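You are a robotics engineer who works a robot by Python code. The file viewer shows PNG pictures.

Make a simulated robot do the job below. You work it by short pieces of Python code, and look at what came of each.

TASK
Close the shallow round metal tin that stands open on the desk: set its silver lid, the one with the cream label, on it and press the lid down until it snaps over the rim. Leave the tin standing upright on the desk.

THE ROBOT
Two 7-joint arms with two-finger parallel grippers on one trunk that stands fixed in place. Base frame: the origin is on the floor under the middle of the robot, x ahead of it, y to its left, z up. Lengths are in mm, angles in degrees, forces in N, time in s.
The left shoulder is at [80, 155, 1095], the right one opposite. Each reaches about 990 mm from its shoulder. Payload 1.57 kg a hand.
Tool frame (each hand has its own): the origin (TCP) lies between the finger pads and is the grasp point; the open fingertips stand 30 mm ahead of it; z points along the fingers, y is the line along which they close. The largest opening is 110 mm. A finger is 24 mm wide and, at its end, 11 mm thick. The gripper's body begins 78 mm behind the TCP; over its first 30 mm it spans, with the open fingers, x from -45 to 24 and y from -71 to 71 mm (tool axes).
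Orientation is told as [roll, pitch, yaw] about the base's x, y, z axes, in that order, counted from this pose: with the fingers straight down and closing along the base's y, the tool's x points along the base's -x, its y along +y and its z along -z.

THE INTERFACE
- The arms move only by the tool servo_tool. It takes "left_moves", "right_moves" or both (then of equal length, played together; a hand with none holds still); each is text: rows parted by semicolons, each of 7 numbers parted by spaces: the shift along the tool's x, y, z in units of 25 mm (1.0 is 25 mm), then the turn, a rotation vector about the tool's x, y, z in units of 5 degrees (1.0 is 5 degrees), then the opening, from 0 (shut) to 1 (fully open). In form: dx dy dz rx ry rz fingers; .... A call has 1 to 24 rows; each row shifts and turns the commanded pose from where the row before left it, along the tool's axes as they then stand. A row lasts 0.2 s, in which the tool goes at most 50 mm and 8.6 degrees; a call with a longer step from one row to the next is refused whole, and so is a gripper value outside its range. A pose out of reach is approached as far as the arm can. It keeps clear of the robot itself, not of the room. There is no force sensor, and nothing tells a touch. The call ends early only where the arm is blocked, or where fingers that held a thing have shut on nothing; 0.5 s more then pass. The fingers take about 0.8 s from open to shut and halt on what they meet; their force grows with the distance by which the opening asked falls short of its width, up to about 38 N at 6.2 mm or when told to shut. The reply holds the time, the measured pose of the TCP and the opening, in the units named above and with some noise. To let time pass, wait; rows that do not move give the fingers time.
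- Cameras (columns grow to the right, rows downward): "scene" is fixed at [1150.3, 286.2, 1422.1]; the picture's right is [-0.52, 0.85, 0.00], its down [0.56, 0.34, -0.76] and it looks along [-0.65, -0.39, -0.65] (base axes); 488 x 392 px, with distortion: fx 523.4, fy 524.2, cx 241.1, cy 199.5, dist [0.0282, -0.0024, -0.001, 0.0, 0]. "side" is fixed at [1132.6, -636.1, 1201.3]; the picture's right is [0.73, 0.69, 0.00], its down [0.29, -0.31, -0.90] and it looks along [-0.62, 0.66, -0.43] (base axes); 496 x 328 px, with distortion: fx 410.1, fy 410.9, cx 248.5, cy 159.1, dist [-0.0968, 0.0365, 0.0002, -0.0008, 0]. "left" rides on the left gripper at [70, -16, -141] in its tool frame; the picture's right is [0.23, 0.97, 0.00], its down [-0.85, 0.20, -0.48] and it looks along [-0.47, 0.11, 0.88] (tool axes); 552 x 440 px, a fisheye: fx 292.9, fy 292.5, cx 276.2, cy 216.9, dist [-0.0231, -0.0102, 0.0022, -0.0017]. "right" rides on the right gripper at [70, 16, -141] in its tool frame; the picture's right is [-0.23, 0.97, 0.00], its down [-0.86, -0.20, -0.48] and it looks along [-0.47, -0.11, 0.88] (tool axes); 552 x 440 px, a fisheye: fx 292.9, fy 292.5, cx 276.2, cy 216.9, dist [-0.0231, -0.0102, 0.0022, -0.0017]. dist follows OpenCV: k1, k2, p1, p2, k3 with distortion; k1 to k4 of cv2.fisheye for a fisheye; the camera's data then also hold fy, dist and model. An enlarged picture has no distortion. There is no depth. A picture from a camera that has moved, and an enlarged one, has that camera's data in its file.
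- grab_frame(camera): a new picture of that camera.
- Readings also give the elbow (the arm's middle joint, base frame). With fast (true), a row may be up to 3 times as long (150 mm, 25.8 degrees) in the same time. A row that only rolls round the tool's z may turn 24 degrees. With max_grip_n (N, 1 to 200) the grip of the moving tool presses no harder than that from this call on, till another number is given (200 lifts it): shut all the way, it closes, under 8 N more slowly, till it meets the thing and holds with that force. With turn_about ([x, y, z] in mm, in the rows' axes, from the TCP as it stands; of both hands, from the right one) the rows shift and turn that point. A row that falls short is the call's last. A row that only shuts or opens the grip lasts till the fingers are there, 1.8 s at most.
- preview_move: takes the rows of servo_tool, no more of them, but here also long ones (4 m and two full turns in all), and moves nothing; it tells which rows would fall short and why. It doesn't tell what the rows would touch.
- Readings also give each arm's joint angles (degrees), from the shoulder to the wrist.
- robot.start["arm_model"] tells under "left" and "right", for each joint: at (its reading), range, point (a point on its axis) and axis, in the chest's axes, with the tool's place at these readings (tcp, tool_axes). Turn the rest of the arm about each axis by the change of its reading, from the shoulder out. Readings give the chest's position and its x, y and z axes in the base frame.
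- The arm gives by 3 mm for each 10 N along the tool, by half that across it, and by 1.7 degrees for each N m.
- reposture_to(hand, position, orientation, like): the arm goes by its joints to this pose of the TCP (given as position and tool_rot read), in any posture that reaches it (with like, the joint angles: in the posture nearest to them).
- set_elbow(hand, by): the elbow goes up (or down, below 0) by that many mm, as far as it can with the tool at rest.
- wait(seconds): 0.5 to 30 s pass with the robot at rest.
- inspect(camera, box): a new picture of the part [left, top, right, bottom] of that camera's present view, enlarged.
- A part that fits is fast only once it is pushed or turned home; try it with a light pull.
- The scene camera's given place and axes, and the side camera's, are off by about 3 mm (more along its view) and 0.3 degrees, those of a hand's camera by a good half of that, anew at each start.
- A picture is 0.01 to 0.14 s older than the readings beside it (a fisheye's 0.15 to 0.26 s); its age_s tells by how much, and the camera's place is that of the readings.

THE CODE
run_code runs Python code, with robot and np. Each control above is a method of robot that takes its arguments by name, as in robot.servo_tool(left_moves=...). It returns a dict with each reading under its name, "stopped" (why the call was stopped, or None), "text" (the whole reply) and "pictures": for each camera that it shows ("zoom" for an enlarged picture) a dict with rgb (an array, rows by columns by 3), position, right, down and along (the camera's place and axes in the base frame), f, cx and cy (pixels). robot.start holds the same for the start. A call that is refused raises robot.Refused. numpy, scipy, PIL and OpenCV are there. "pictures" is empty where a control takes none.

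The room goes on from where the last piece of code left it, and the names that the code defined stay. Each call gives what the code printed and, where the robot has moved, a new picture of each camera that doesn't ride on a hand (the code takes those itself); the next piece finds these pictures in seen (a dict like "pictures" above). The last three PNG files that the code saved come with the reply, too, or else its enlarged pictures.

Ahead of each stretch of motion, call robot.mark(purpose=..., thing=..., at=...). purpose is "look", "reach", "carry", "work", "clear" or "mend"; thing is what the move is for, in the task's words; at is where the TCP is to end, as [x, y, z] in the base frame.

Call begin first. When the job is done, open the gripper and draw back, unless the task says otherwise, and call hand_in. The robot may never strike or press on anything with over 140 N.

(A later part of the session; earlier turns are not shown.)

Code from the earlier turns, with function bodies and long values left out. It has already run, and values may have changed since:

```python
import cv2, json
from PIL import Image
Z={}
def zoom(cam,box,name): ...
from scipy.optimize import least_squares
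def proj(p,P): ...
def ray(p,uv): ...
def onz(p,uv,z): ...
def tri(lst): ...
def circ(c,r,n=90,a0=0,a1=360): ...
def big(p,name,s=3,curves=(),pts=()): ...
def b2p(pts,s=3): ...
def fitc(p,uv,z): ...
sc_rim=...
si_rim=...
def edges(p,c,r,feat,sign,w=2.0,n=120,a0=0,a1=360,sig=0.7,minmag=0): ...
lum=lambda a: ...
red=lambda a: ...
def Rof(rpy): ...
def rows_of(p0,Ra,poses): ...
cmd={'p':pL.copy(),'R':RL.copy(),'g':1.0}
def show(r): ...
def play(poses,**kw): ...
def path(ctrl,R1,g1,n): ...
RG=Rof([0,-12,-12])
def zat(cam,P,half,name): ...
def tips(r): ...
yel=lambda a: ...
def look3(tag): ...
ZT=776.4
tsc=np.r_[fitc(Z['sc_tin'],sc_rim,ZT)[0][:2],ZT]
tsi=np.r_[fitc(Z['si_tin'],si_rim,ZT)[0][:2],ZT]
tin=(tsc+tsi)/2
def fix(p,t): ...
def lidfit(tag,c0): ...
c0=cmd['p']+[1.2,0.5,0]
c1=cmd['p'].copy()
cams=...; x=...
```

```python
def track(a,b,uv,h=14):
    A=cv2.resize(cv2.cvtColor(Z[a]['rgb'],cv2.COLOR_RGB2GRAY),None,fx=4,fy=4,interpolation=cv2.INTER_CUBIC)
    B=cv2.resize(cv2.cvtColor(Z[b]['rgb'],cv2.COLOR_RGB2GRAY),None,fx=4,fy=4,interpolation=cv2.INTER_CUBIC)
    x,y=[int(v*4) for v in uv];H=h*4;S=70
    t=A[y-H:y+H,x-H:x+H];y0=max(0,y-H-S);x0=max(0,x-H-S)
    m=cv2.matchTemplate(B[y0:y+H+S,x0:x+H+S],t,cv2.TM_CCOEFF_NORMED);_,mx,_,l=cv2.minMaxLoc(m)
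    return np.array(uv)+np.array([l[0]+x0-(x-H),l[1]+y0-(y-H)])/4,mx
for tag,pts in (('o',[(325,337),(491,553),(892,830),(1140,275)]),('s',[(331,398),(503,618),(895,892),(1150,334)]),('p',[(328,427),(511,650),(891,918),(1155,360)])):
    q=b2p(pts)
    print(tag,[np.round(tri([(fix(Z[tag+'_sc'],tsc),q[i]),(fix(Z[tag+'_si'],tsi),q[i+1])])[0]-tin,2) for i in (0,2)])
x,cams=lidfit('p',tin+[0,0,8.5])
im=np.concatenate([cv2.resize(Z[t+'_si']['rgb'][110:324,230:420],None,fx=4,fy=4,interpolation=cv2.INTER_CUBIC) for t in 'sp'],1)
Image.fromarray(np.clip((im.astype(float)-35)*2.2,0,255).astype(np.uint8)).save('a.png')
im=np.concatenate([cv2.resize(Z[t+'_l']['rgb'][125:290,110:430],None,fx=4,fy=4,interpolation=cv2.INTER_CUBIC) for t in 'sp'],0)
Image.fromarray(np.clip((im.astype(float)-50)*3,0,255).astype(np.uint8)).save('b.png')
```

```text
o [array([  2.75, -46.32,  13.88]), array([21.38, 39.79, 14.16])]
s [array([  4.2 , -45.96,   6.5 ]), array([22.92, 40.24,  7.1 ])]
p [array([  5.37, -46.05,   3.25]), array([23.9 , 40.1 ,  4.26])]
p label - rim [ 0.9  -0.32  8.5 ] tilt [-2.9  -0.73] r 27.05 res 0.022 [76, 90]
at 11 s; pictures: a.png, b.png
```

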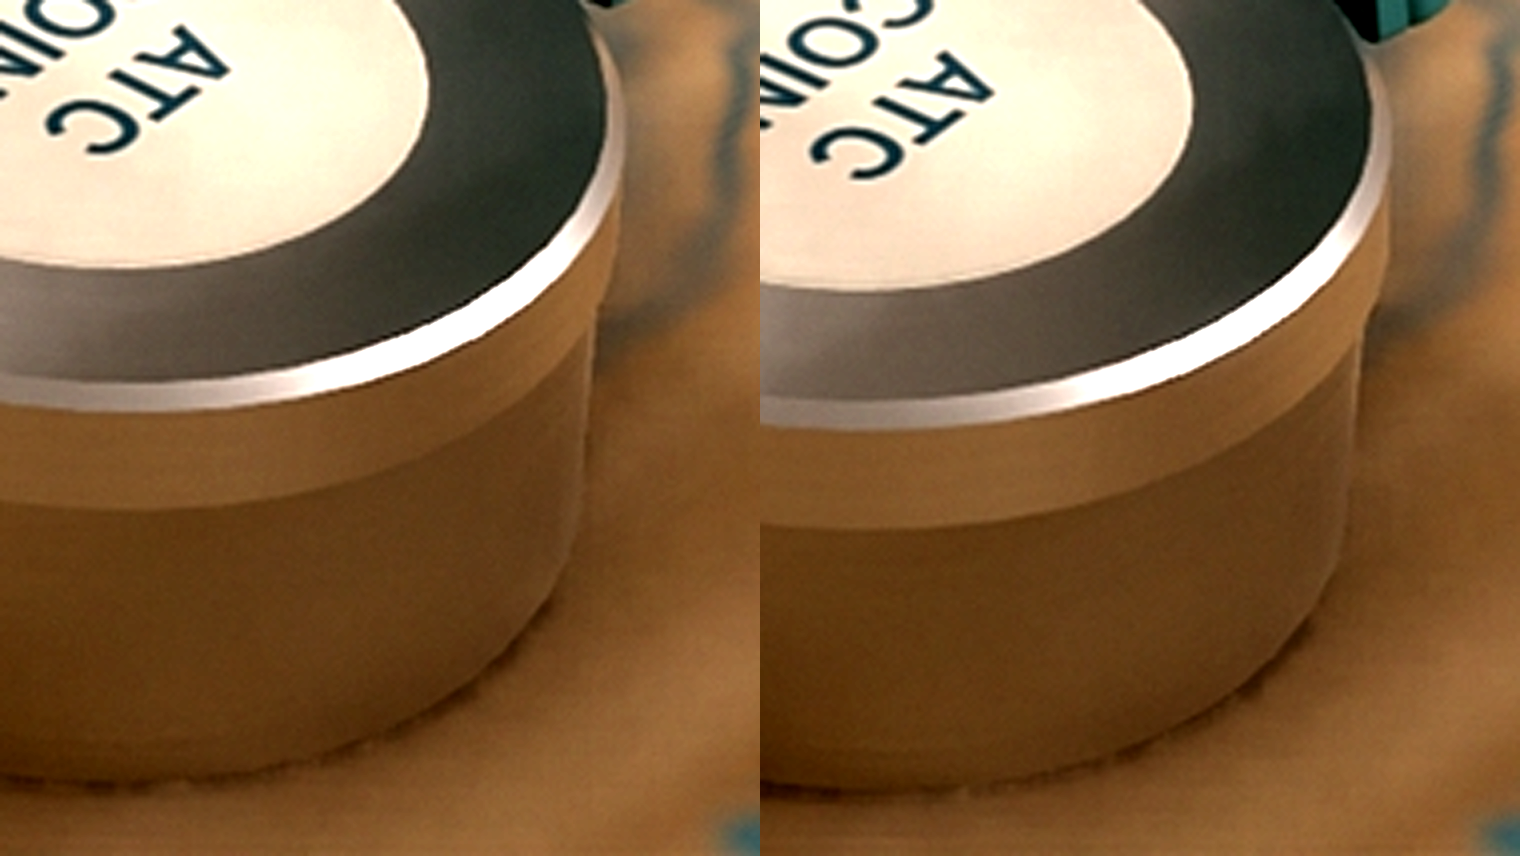

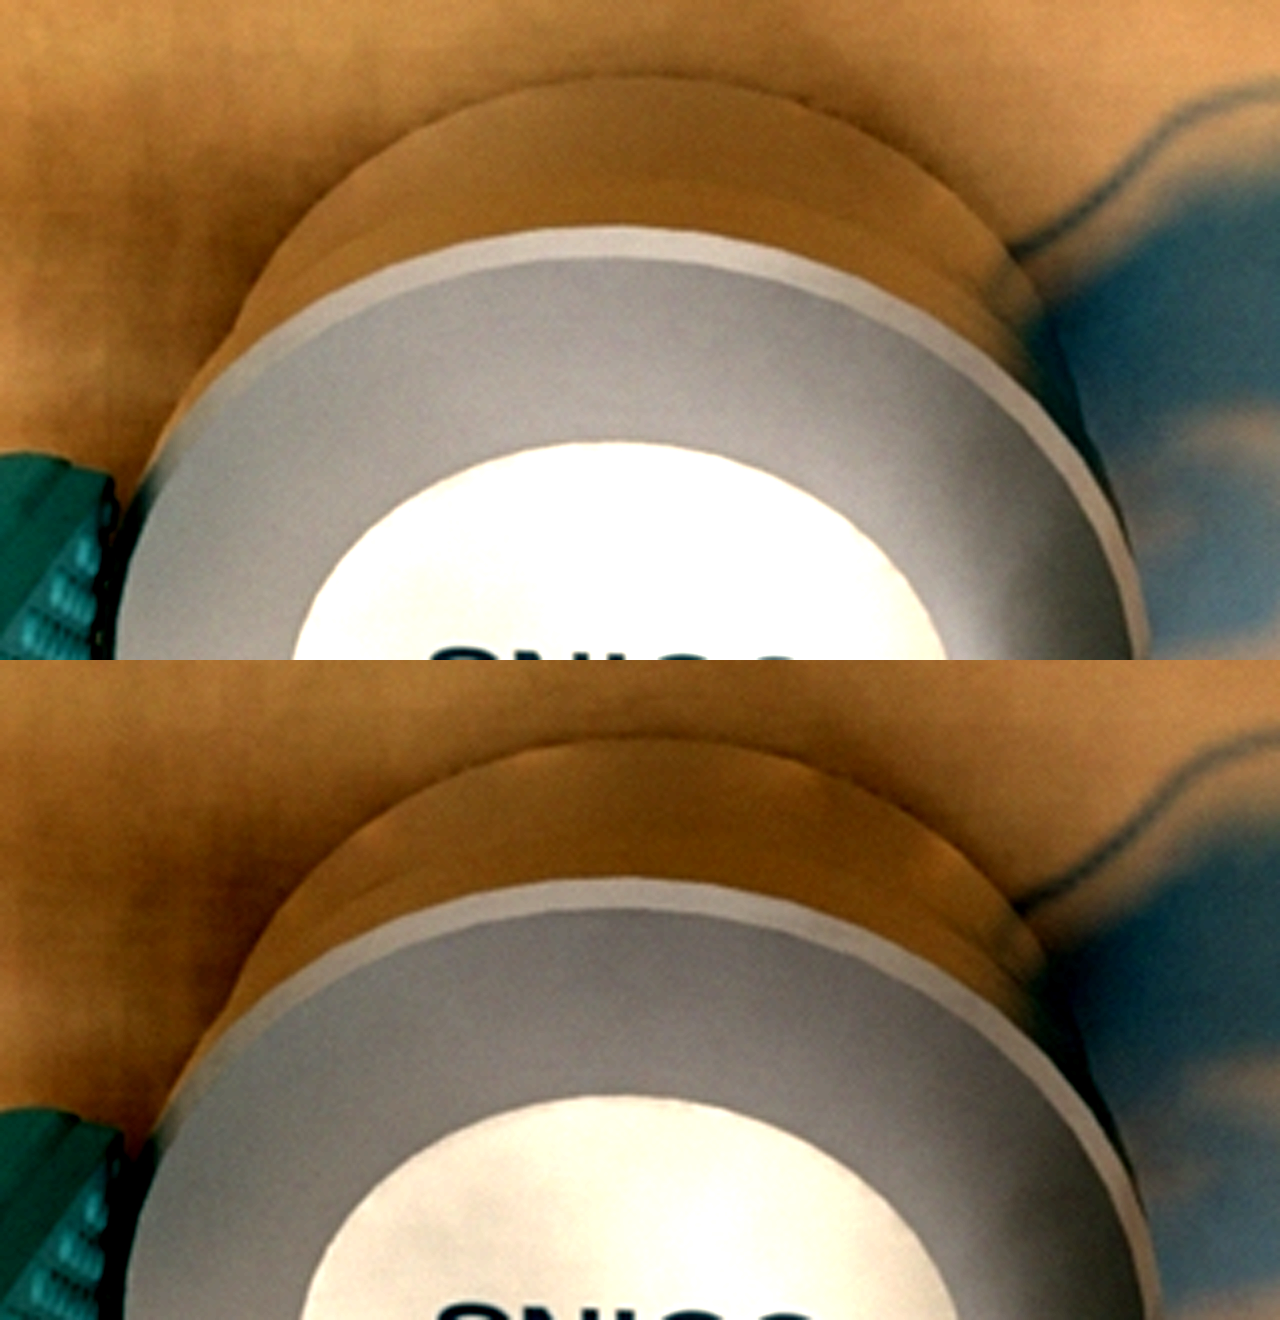

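```python
c2=cmd['p'].copy()
top=c2+[19.5,0.4,28]
robot.mark(purpose='reach',thing='top of the lid, to press it home',at=[float(v) for v in np.round(top,1)])
u=c2+[0,0,10.3]
ps=[(c2+[0,0,5],RG,0.0),(u,RG,0.0),(u,RG,96/110),(u+[1,0,6],RG,96/110),(u+[6,0,15],RG,96/110),(u+[12,0.2,20],RG,90/110),(u+[17,0.4,20],RG,66/110),(top,RG,44/110)]
r=play(ps)
look3('t');x,cams=lidfit('t',tin+[1,-0.3,9])
```

```text
t 13.4 stopped None pos [794.4, -149.2, 826.8] rot [0.0, -11.8, -12.1] open 44.2 | cmd [ 797.1 -150.2  824.8] joints [-24.8, 78.1, -4.9, 38.0, -7.1, 56.0, 14.7]
t label - rim [-0.36  0.08  8.46] tilt [-3.57 -0.54] r 27.02 res 0.029 [72, 74]
at 13 s; pictures: scene, side, a.png, b.png, c.png
```

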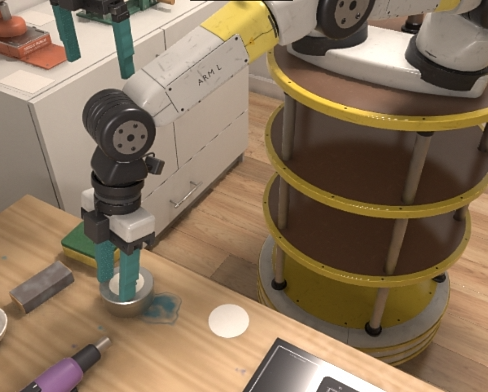

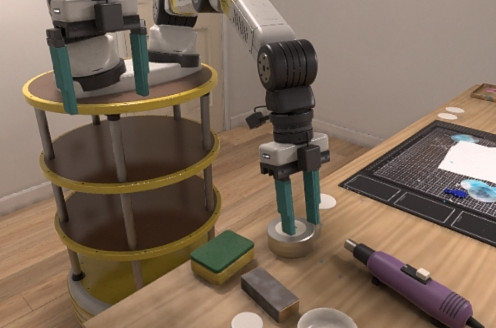

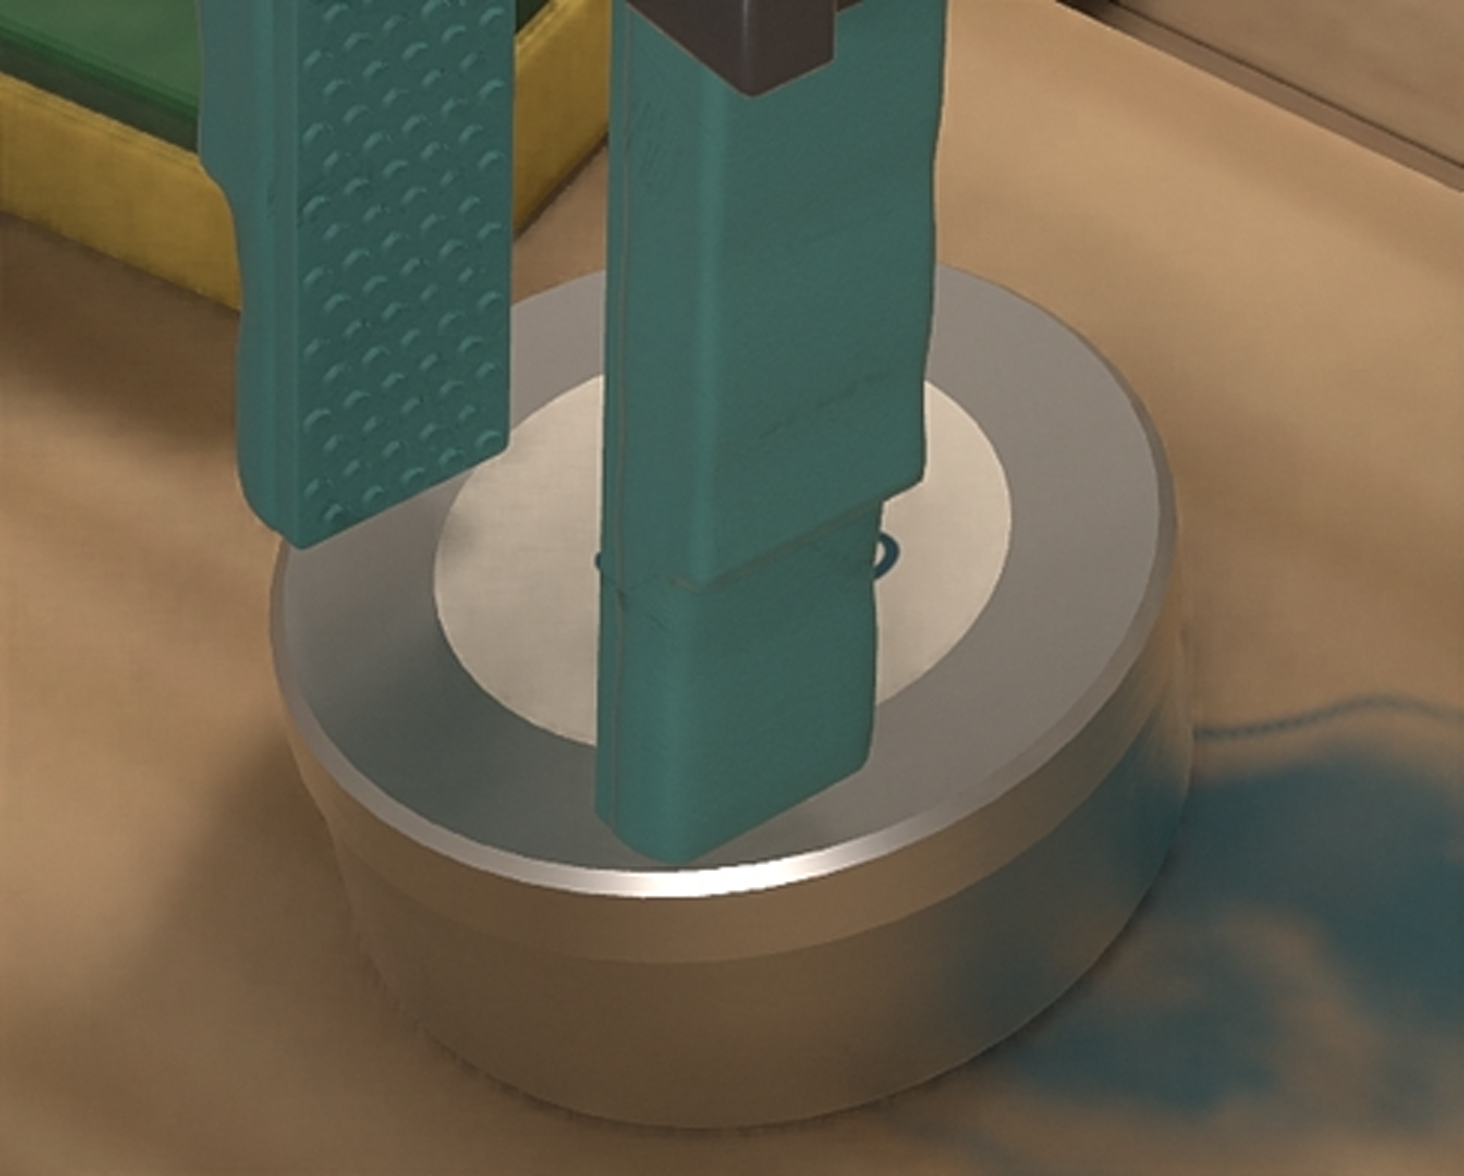

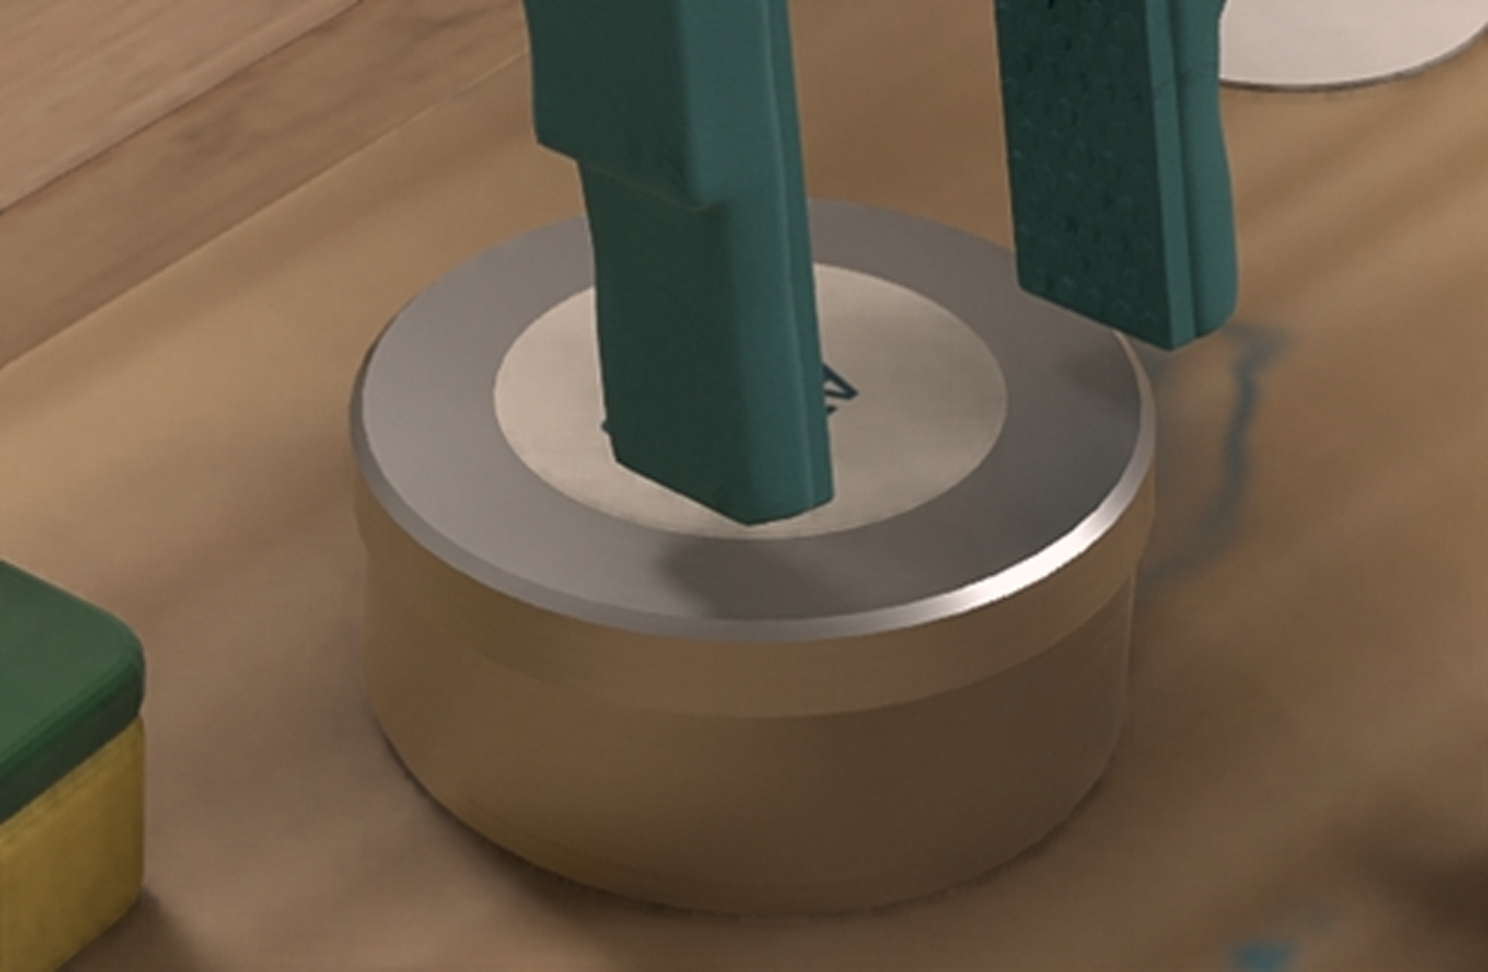

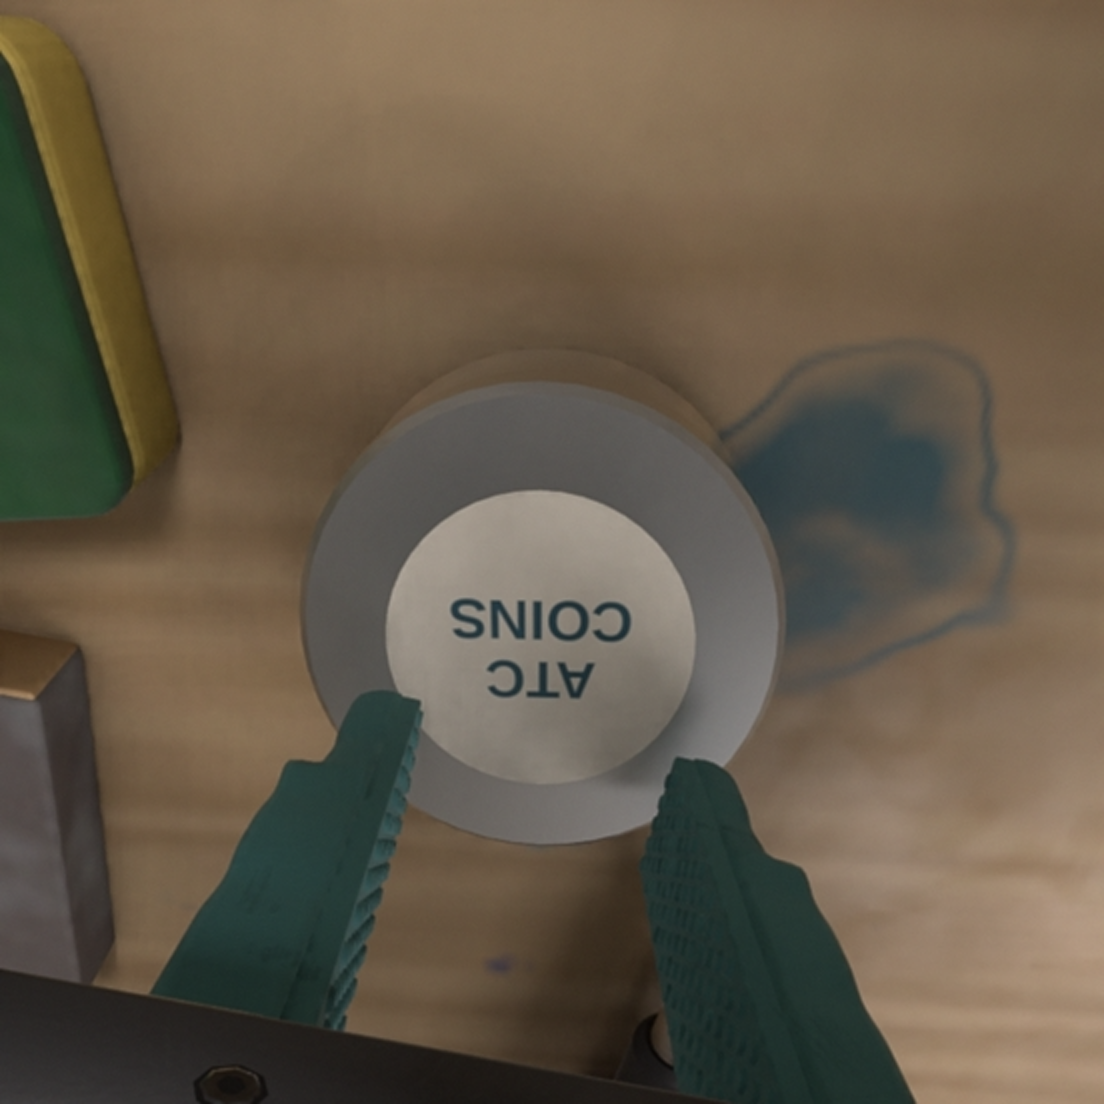

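```python
c3=cmd['p'].copy()
robot.mark(purpose='work',thing='press the lid down until it snaps over the rim',at=[float(c3[0]),float(c3[1]),809.0])
r=play([(c3-[0,0,d],RG,44/110) for d in (4,9,13,17,20.5,23.5,26.5,28.8)])
look3('q')
for h in (8,5,2):
    try: x,cams=lidfit('q',tin+[0.5,0,h])
    except Exception as e: print(e)
```

```text
t 15.2 stopped None pos [796.3, -151.8, 811.4] rot [-0.1, -12.3, -11.9] open 43.9 | cmd [ 797.1 -150.2  796. ] joints [-24.5, 80.3, -4.9, 35.9, -7.1, 55.5, 14.7]
q label - rim [ 0.92 -0.07  3.04] tilt [ 1.27 -0.32] r 27.03 res 0.026 [66, 80]
q label - rim [ 0.92 -0.07  3.04] tilt [ 1.27 -0.32] r 27.03 res 0.026 [66, 80]
q label - rim [ 0.92 -0.07  3.04] tilt [ 1.27 -0.32] r 27.03 res 0.025 [66, 80]
at 15 s; pictures: scene, side, a.png, b.png, c.png
```

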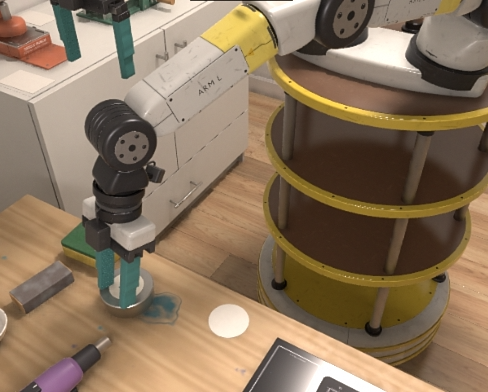

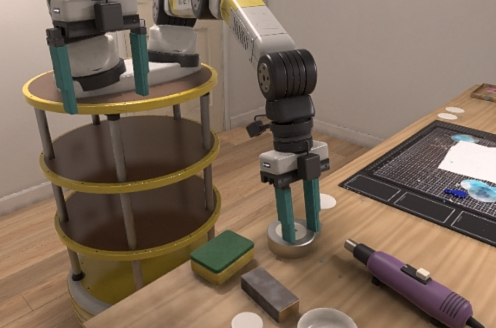

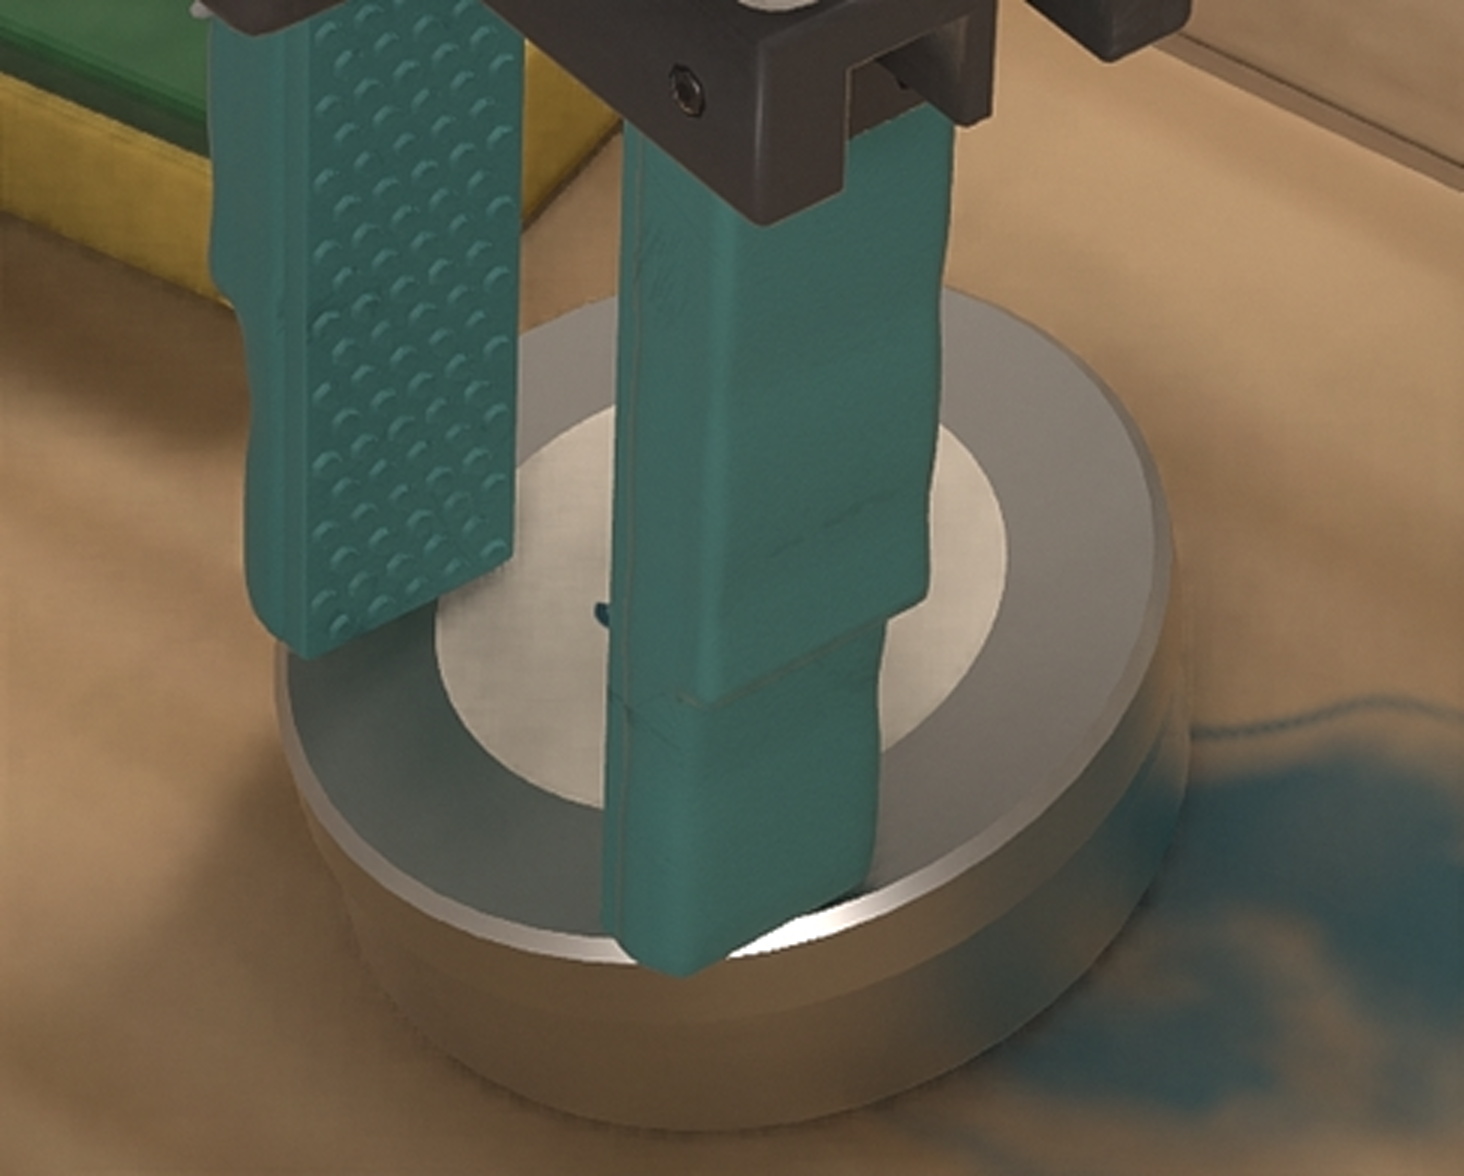

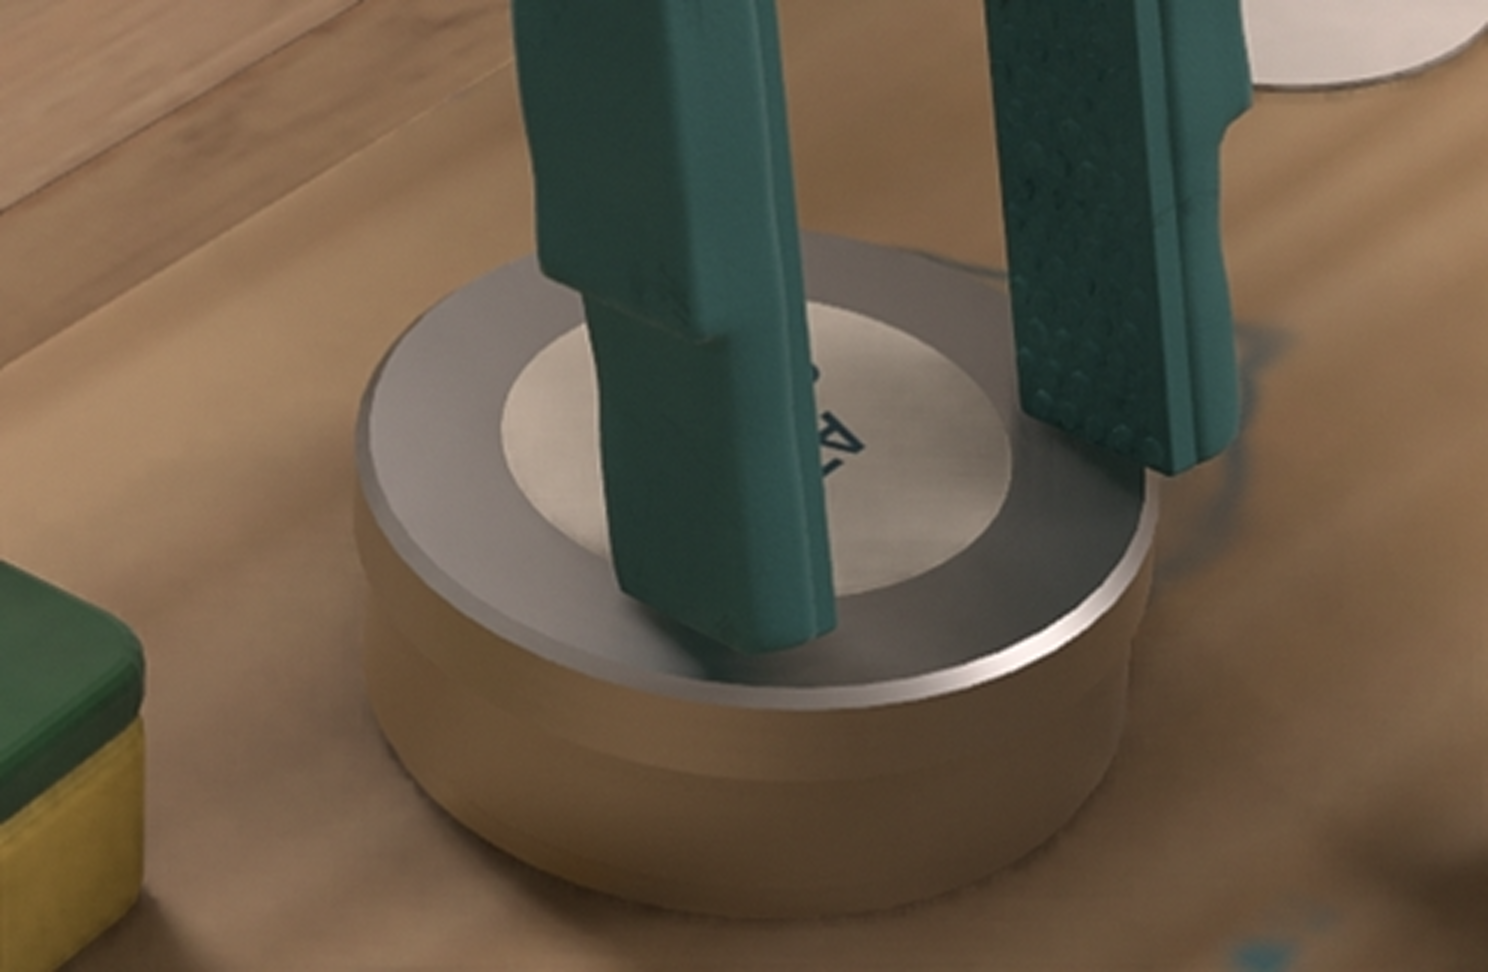

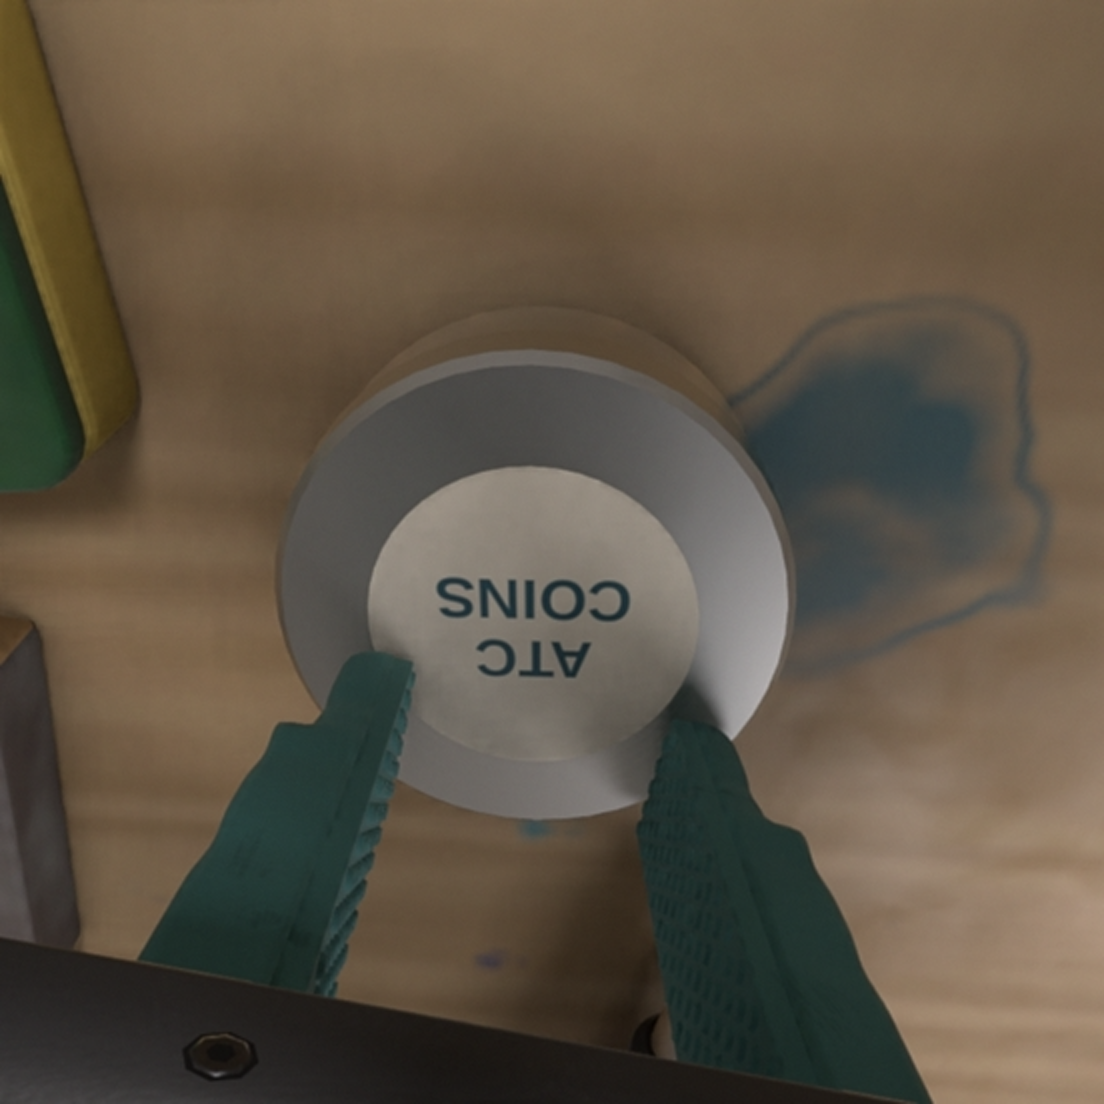

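```python
c4=cmd['p'].copy()
robot.mark(purpose='work',thing='press the lid down until it snaps over the rim',at=[float(c4[0]),float(c4[1]),809.0])
r=play([(c4-[0,0,d],RG,44/110) for d in (2.5,4.5,6.5)])
look3('q2');x,cams=lidfit('q2',tin+[0.8,0,2])
```

```text
t 16.2 stopped None pos [796.5, -152.0, 811.2] rot [-0.2, -12.5, -12.1] open 43.9 | cmd [ 797.1 -150.2  789.5] joints [-24.5, 80.4, -4.9, 36.0, -7.1, 55.2, 14.6]
q2 label - rim [ 1.31 -0.33  2.97] tilt [ 1.28 -0.28] r 27.02 res 0.027 [67, 77]
at 16 s; pictures: scene, side, a.png, b.png, c.png
```

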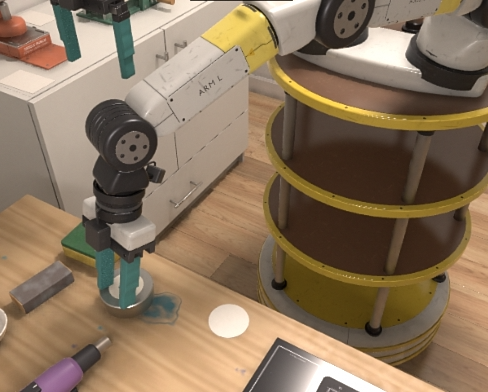

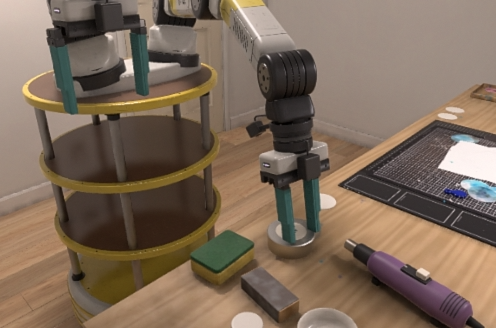

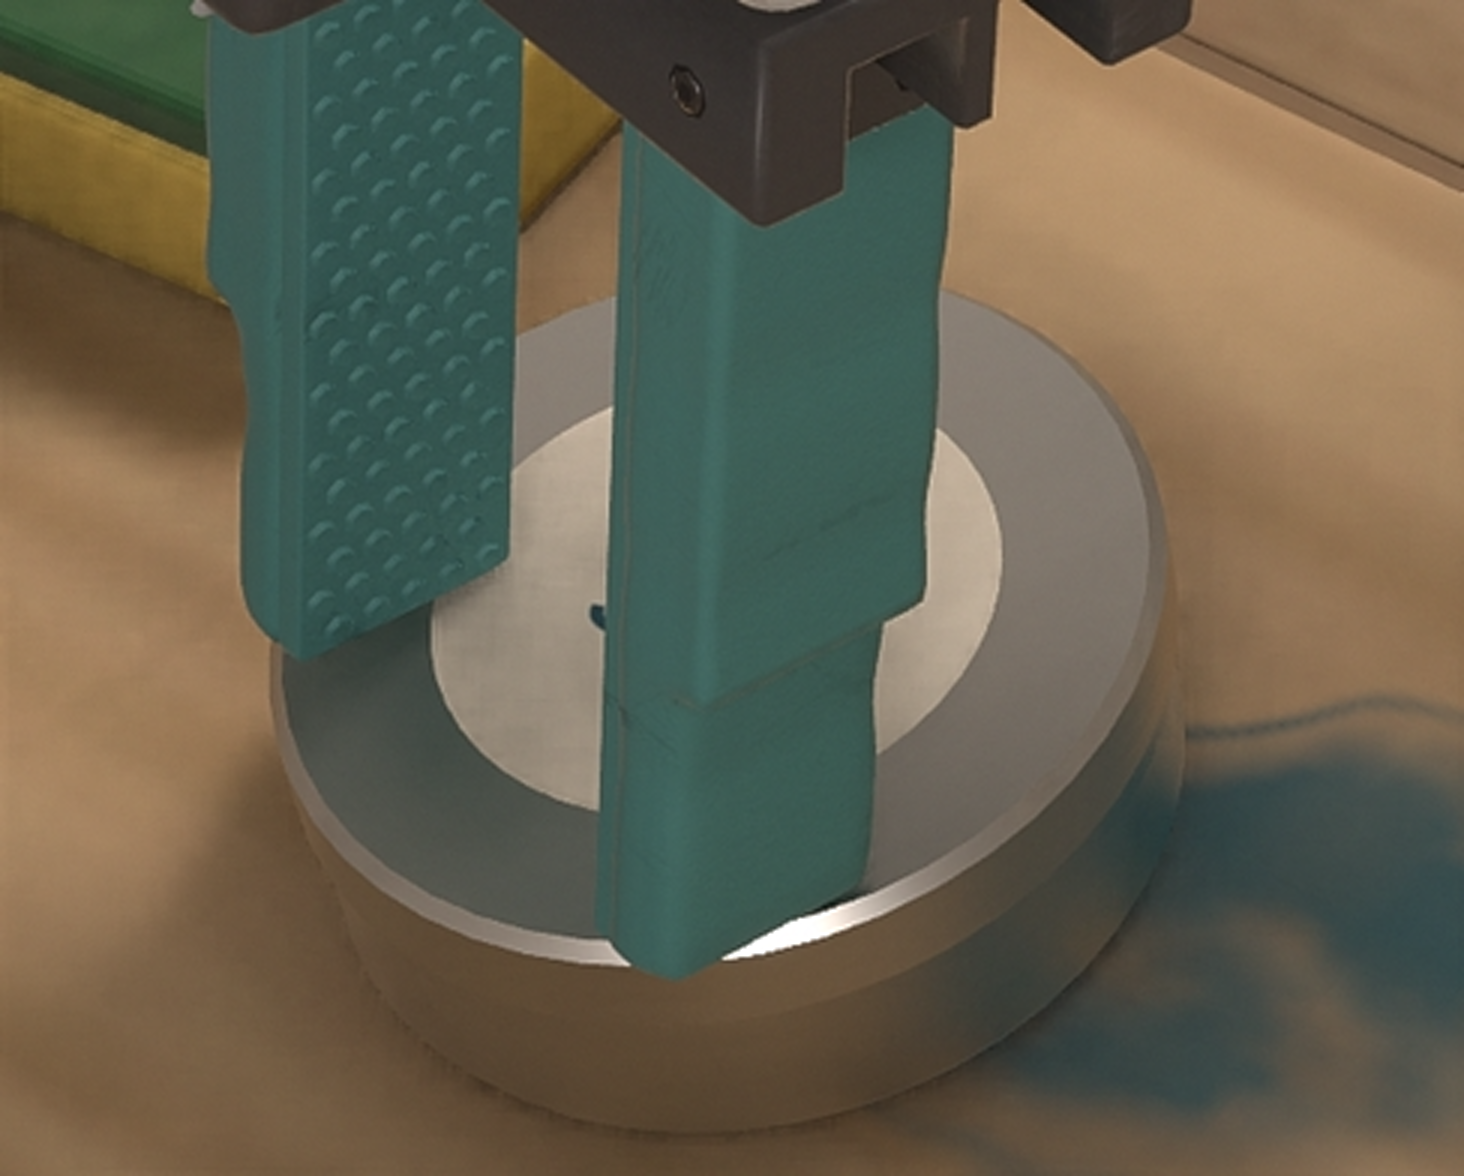

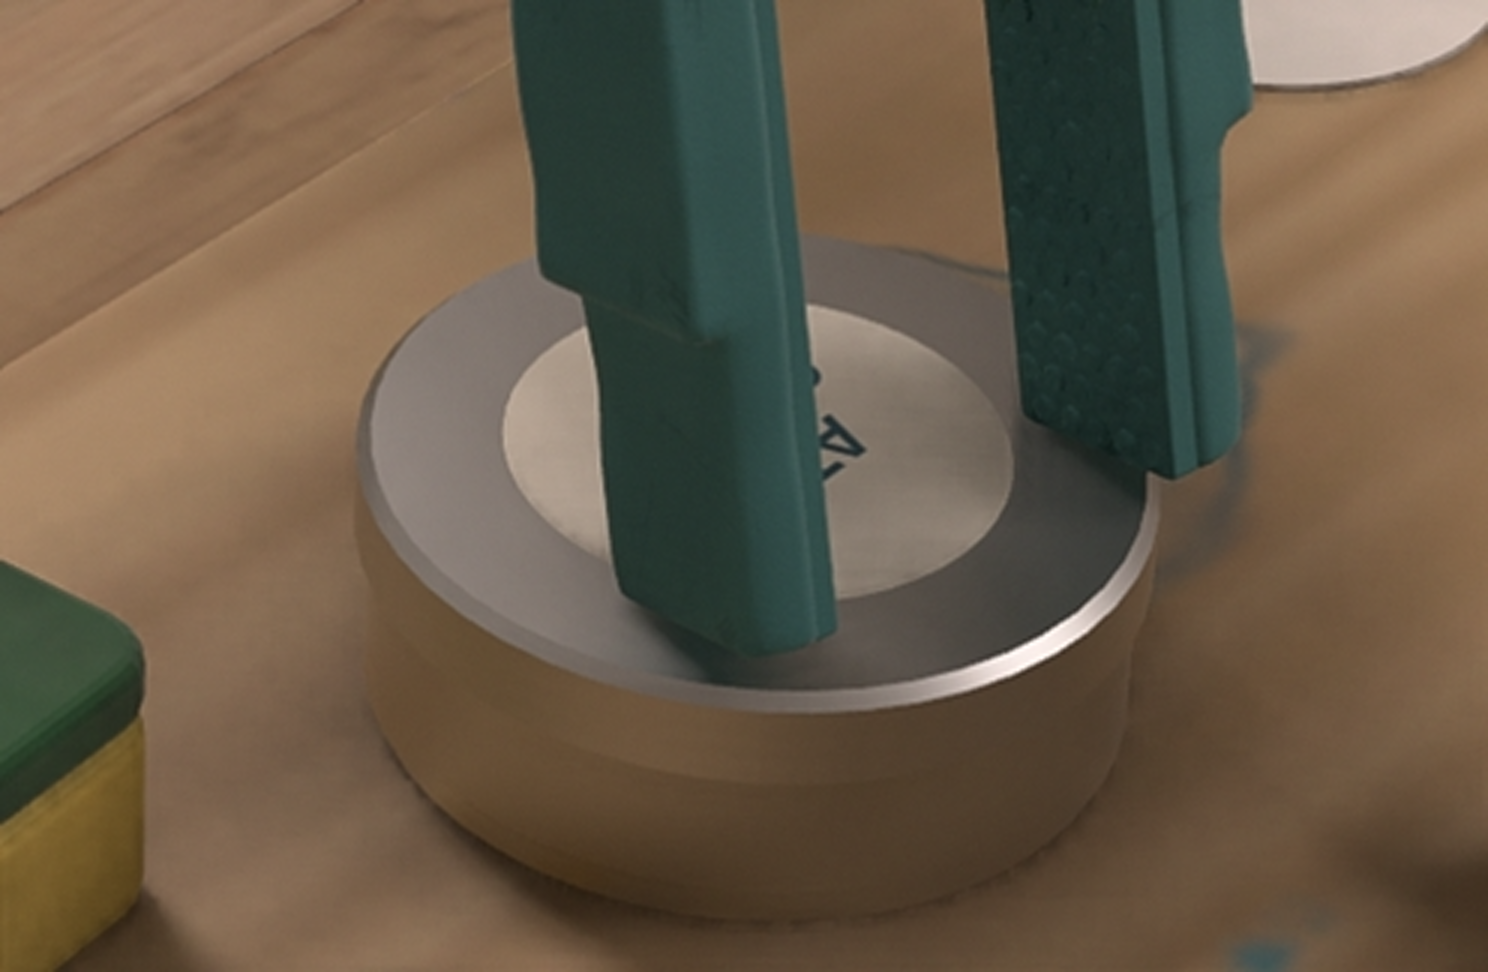

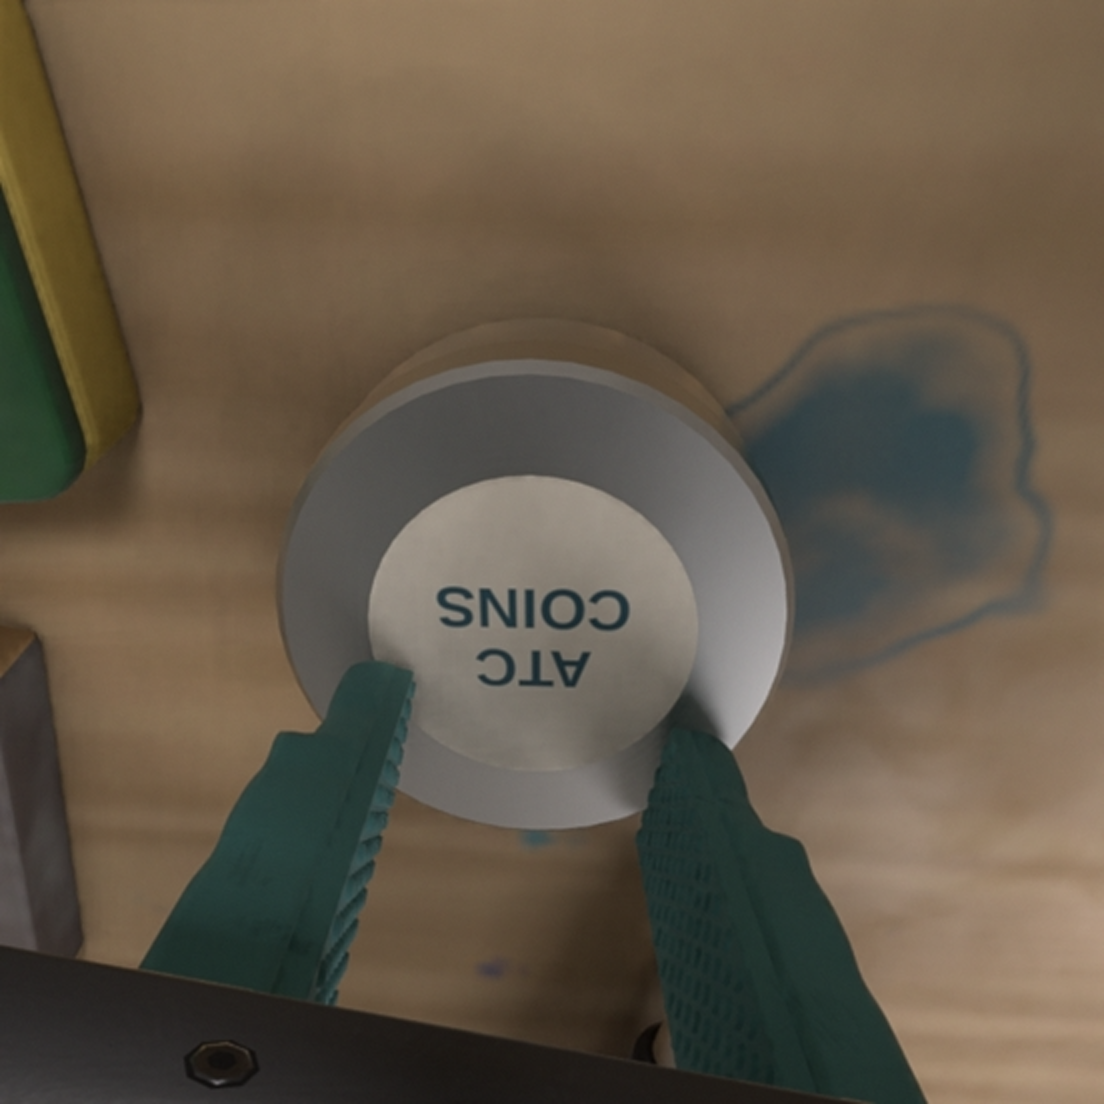

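```python
a=np.array([*cmd['p'][:2],0]);b=a+[-27.4,2.0,0]
robot.mark(purpose='work',thing='press the near side of the lid home',at=[float(b[0]),float(b[1]),810.0])
W=[(0,798),(0,808),(0.08,815),(0.5,818),(0.92,816),(1,811),(1,805),(1,800),(1,795.5),(1,792)]
r=play([(a+(b-a)*u+[0,0,z],RG,44/110) for u,z in W])
look3('q3');x,cams=lidfit('q3',tin+[0.8,0,2])
```

```text
t 18.5 stopped None pos [767.9, -149.9, 811.3] rot [-0.1, -12.2, -12.1] open 43.9 | cmd [ 769.7 -148.2  792. ] joints [-26.2, 73.7, -5.6, 50.7, -7.5, 47.7, 16.6]
q3 label - rim [-0.42 -0.58  2.91] tilt [-0.26 -0.12] r 27.04 res 0.02 [61, 75]
at 19 s; pictures: scene, side, a.png, b.png, c.png
```

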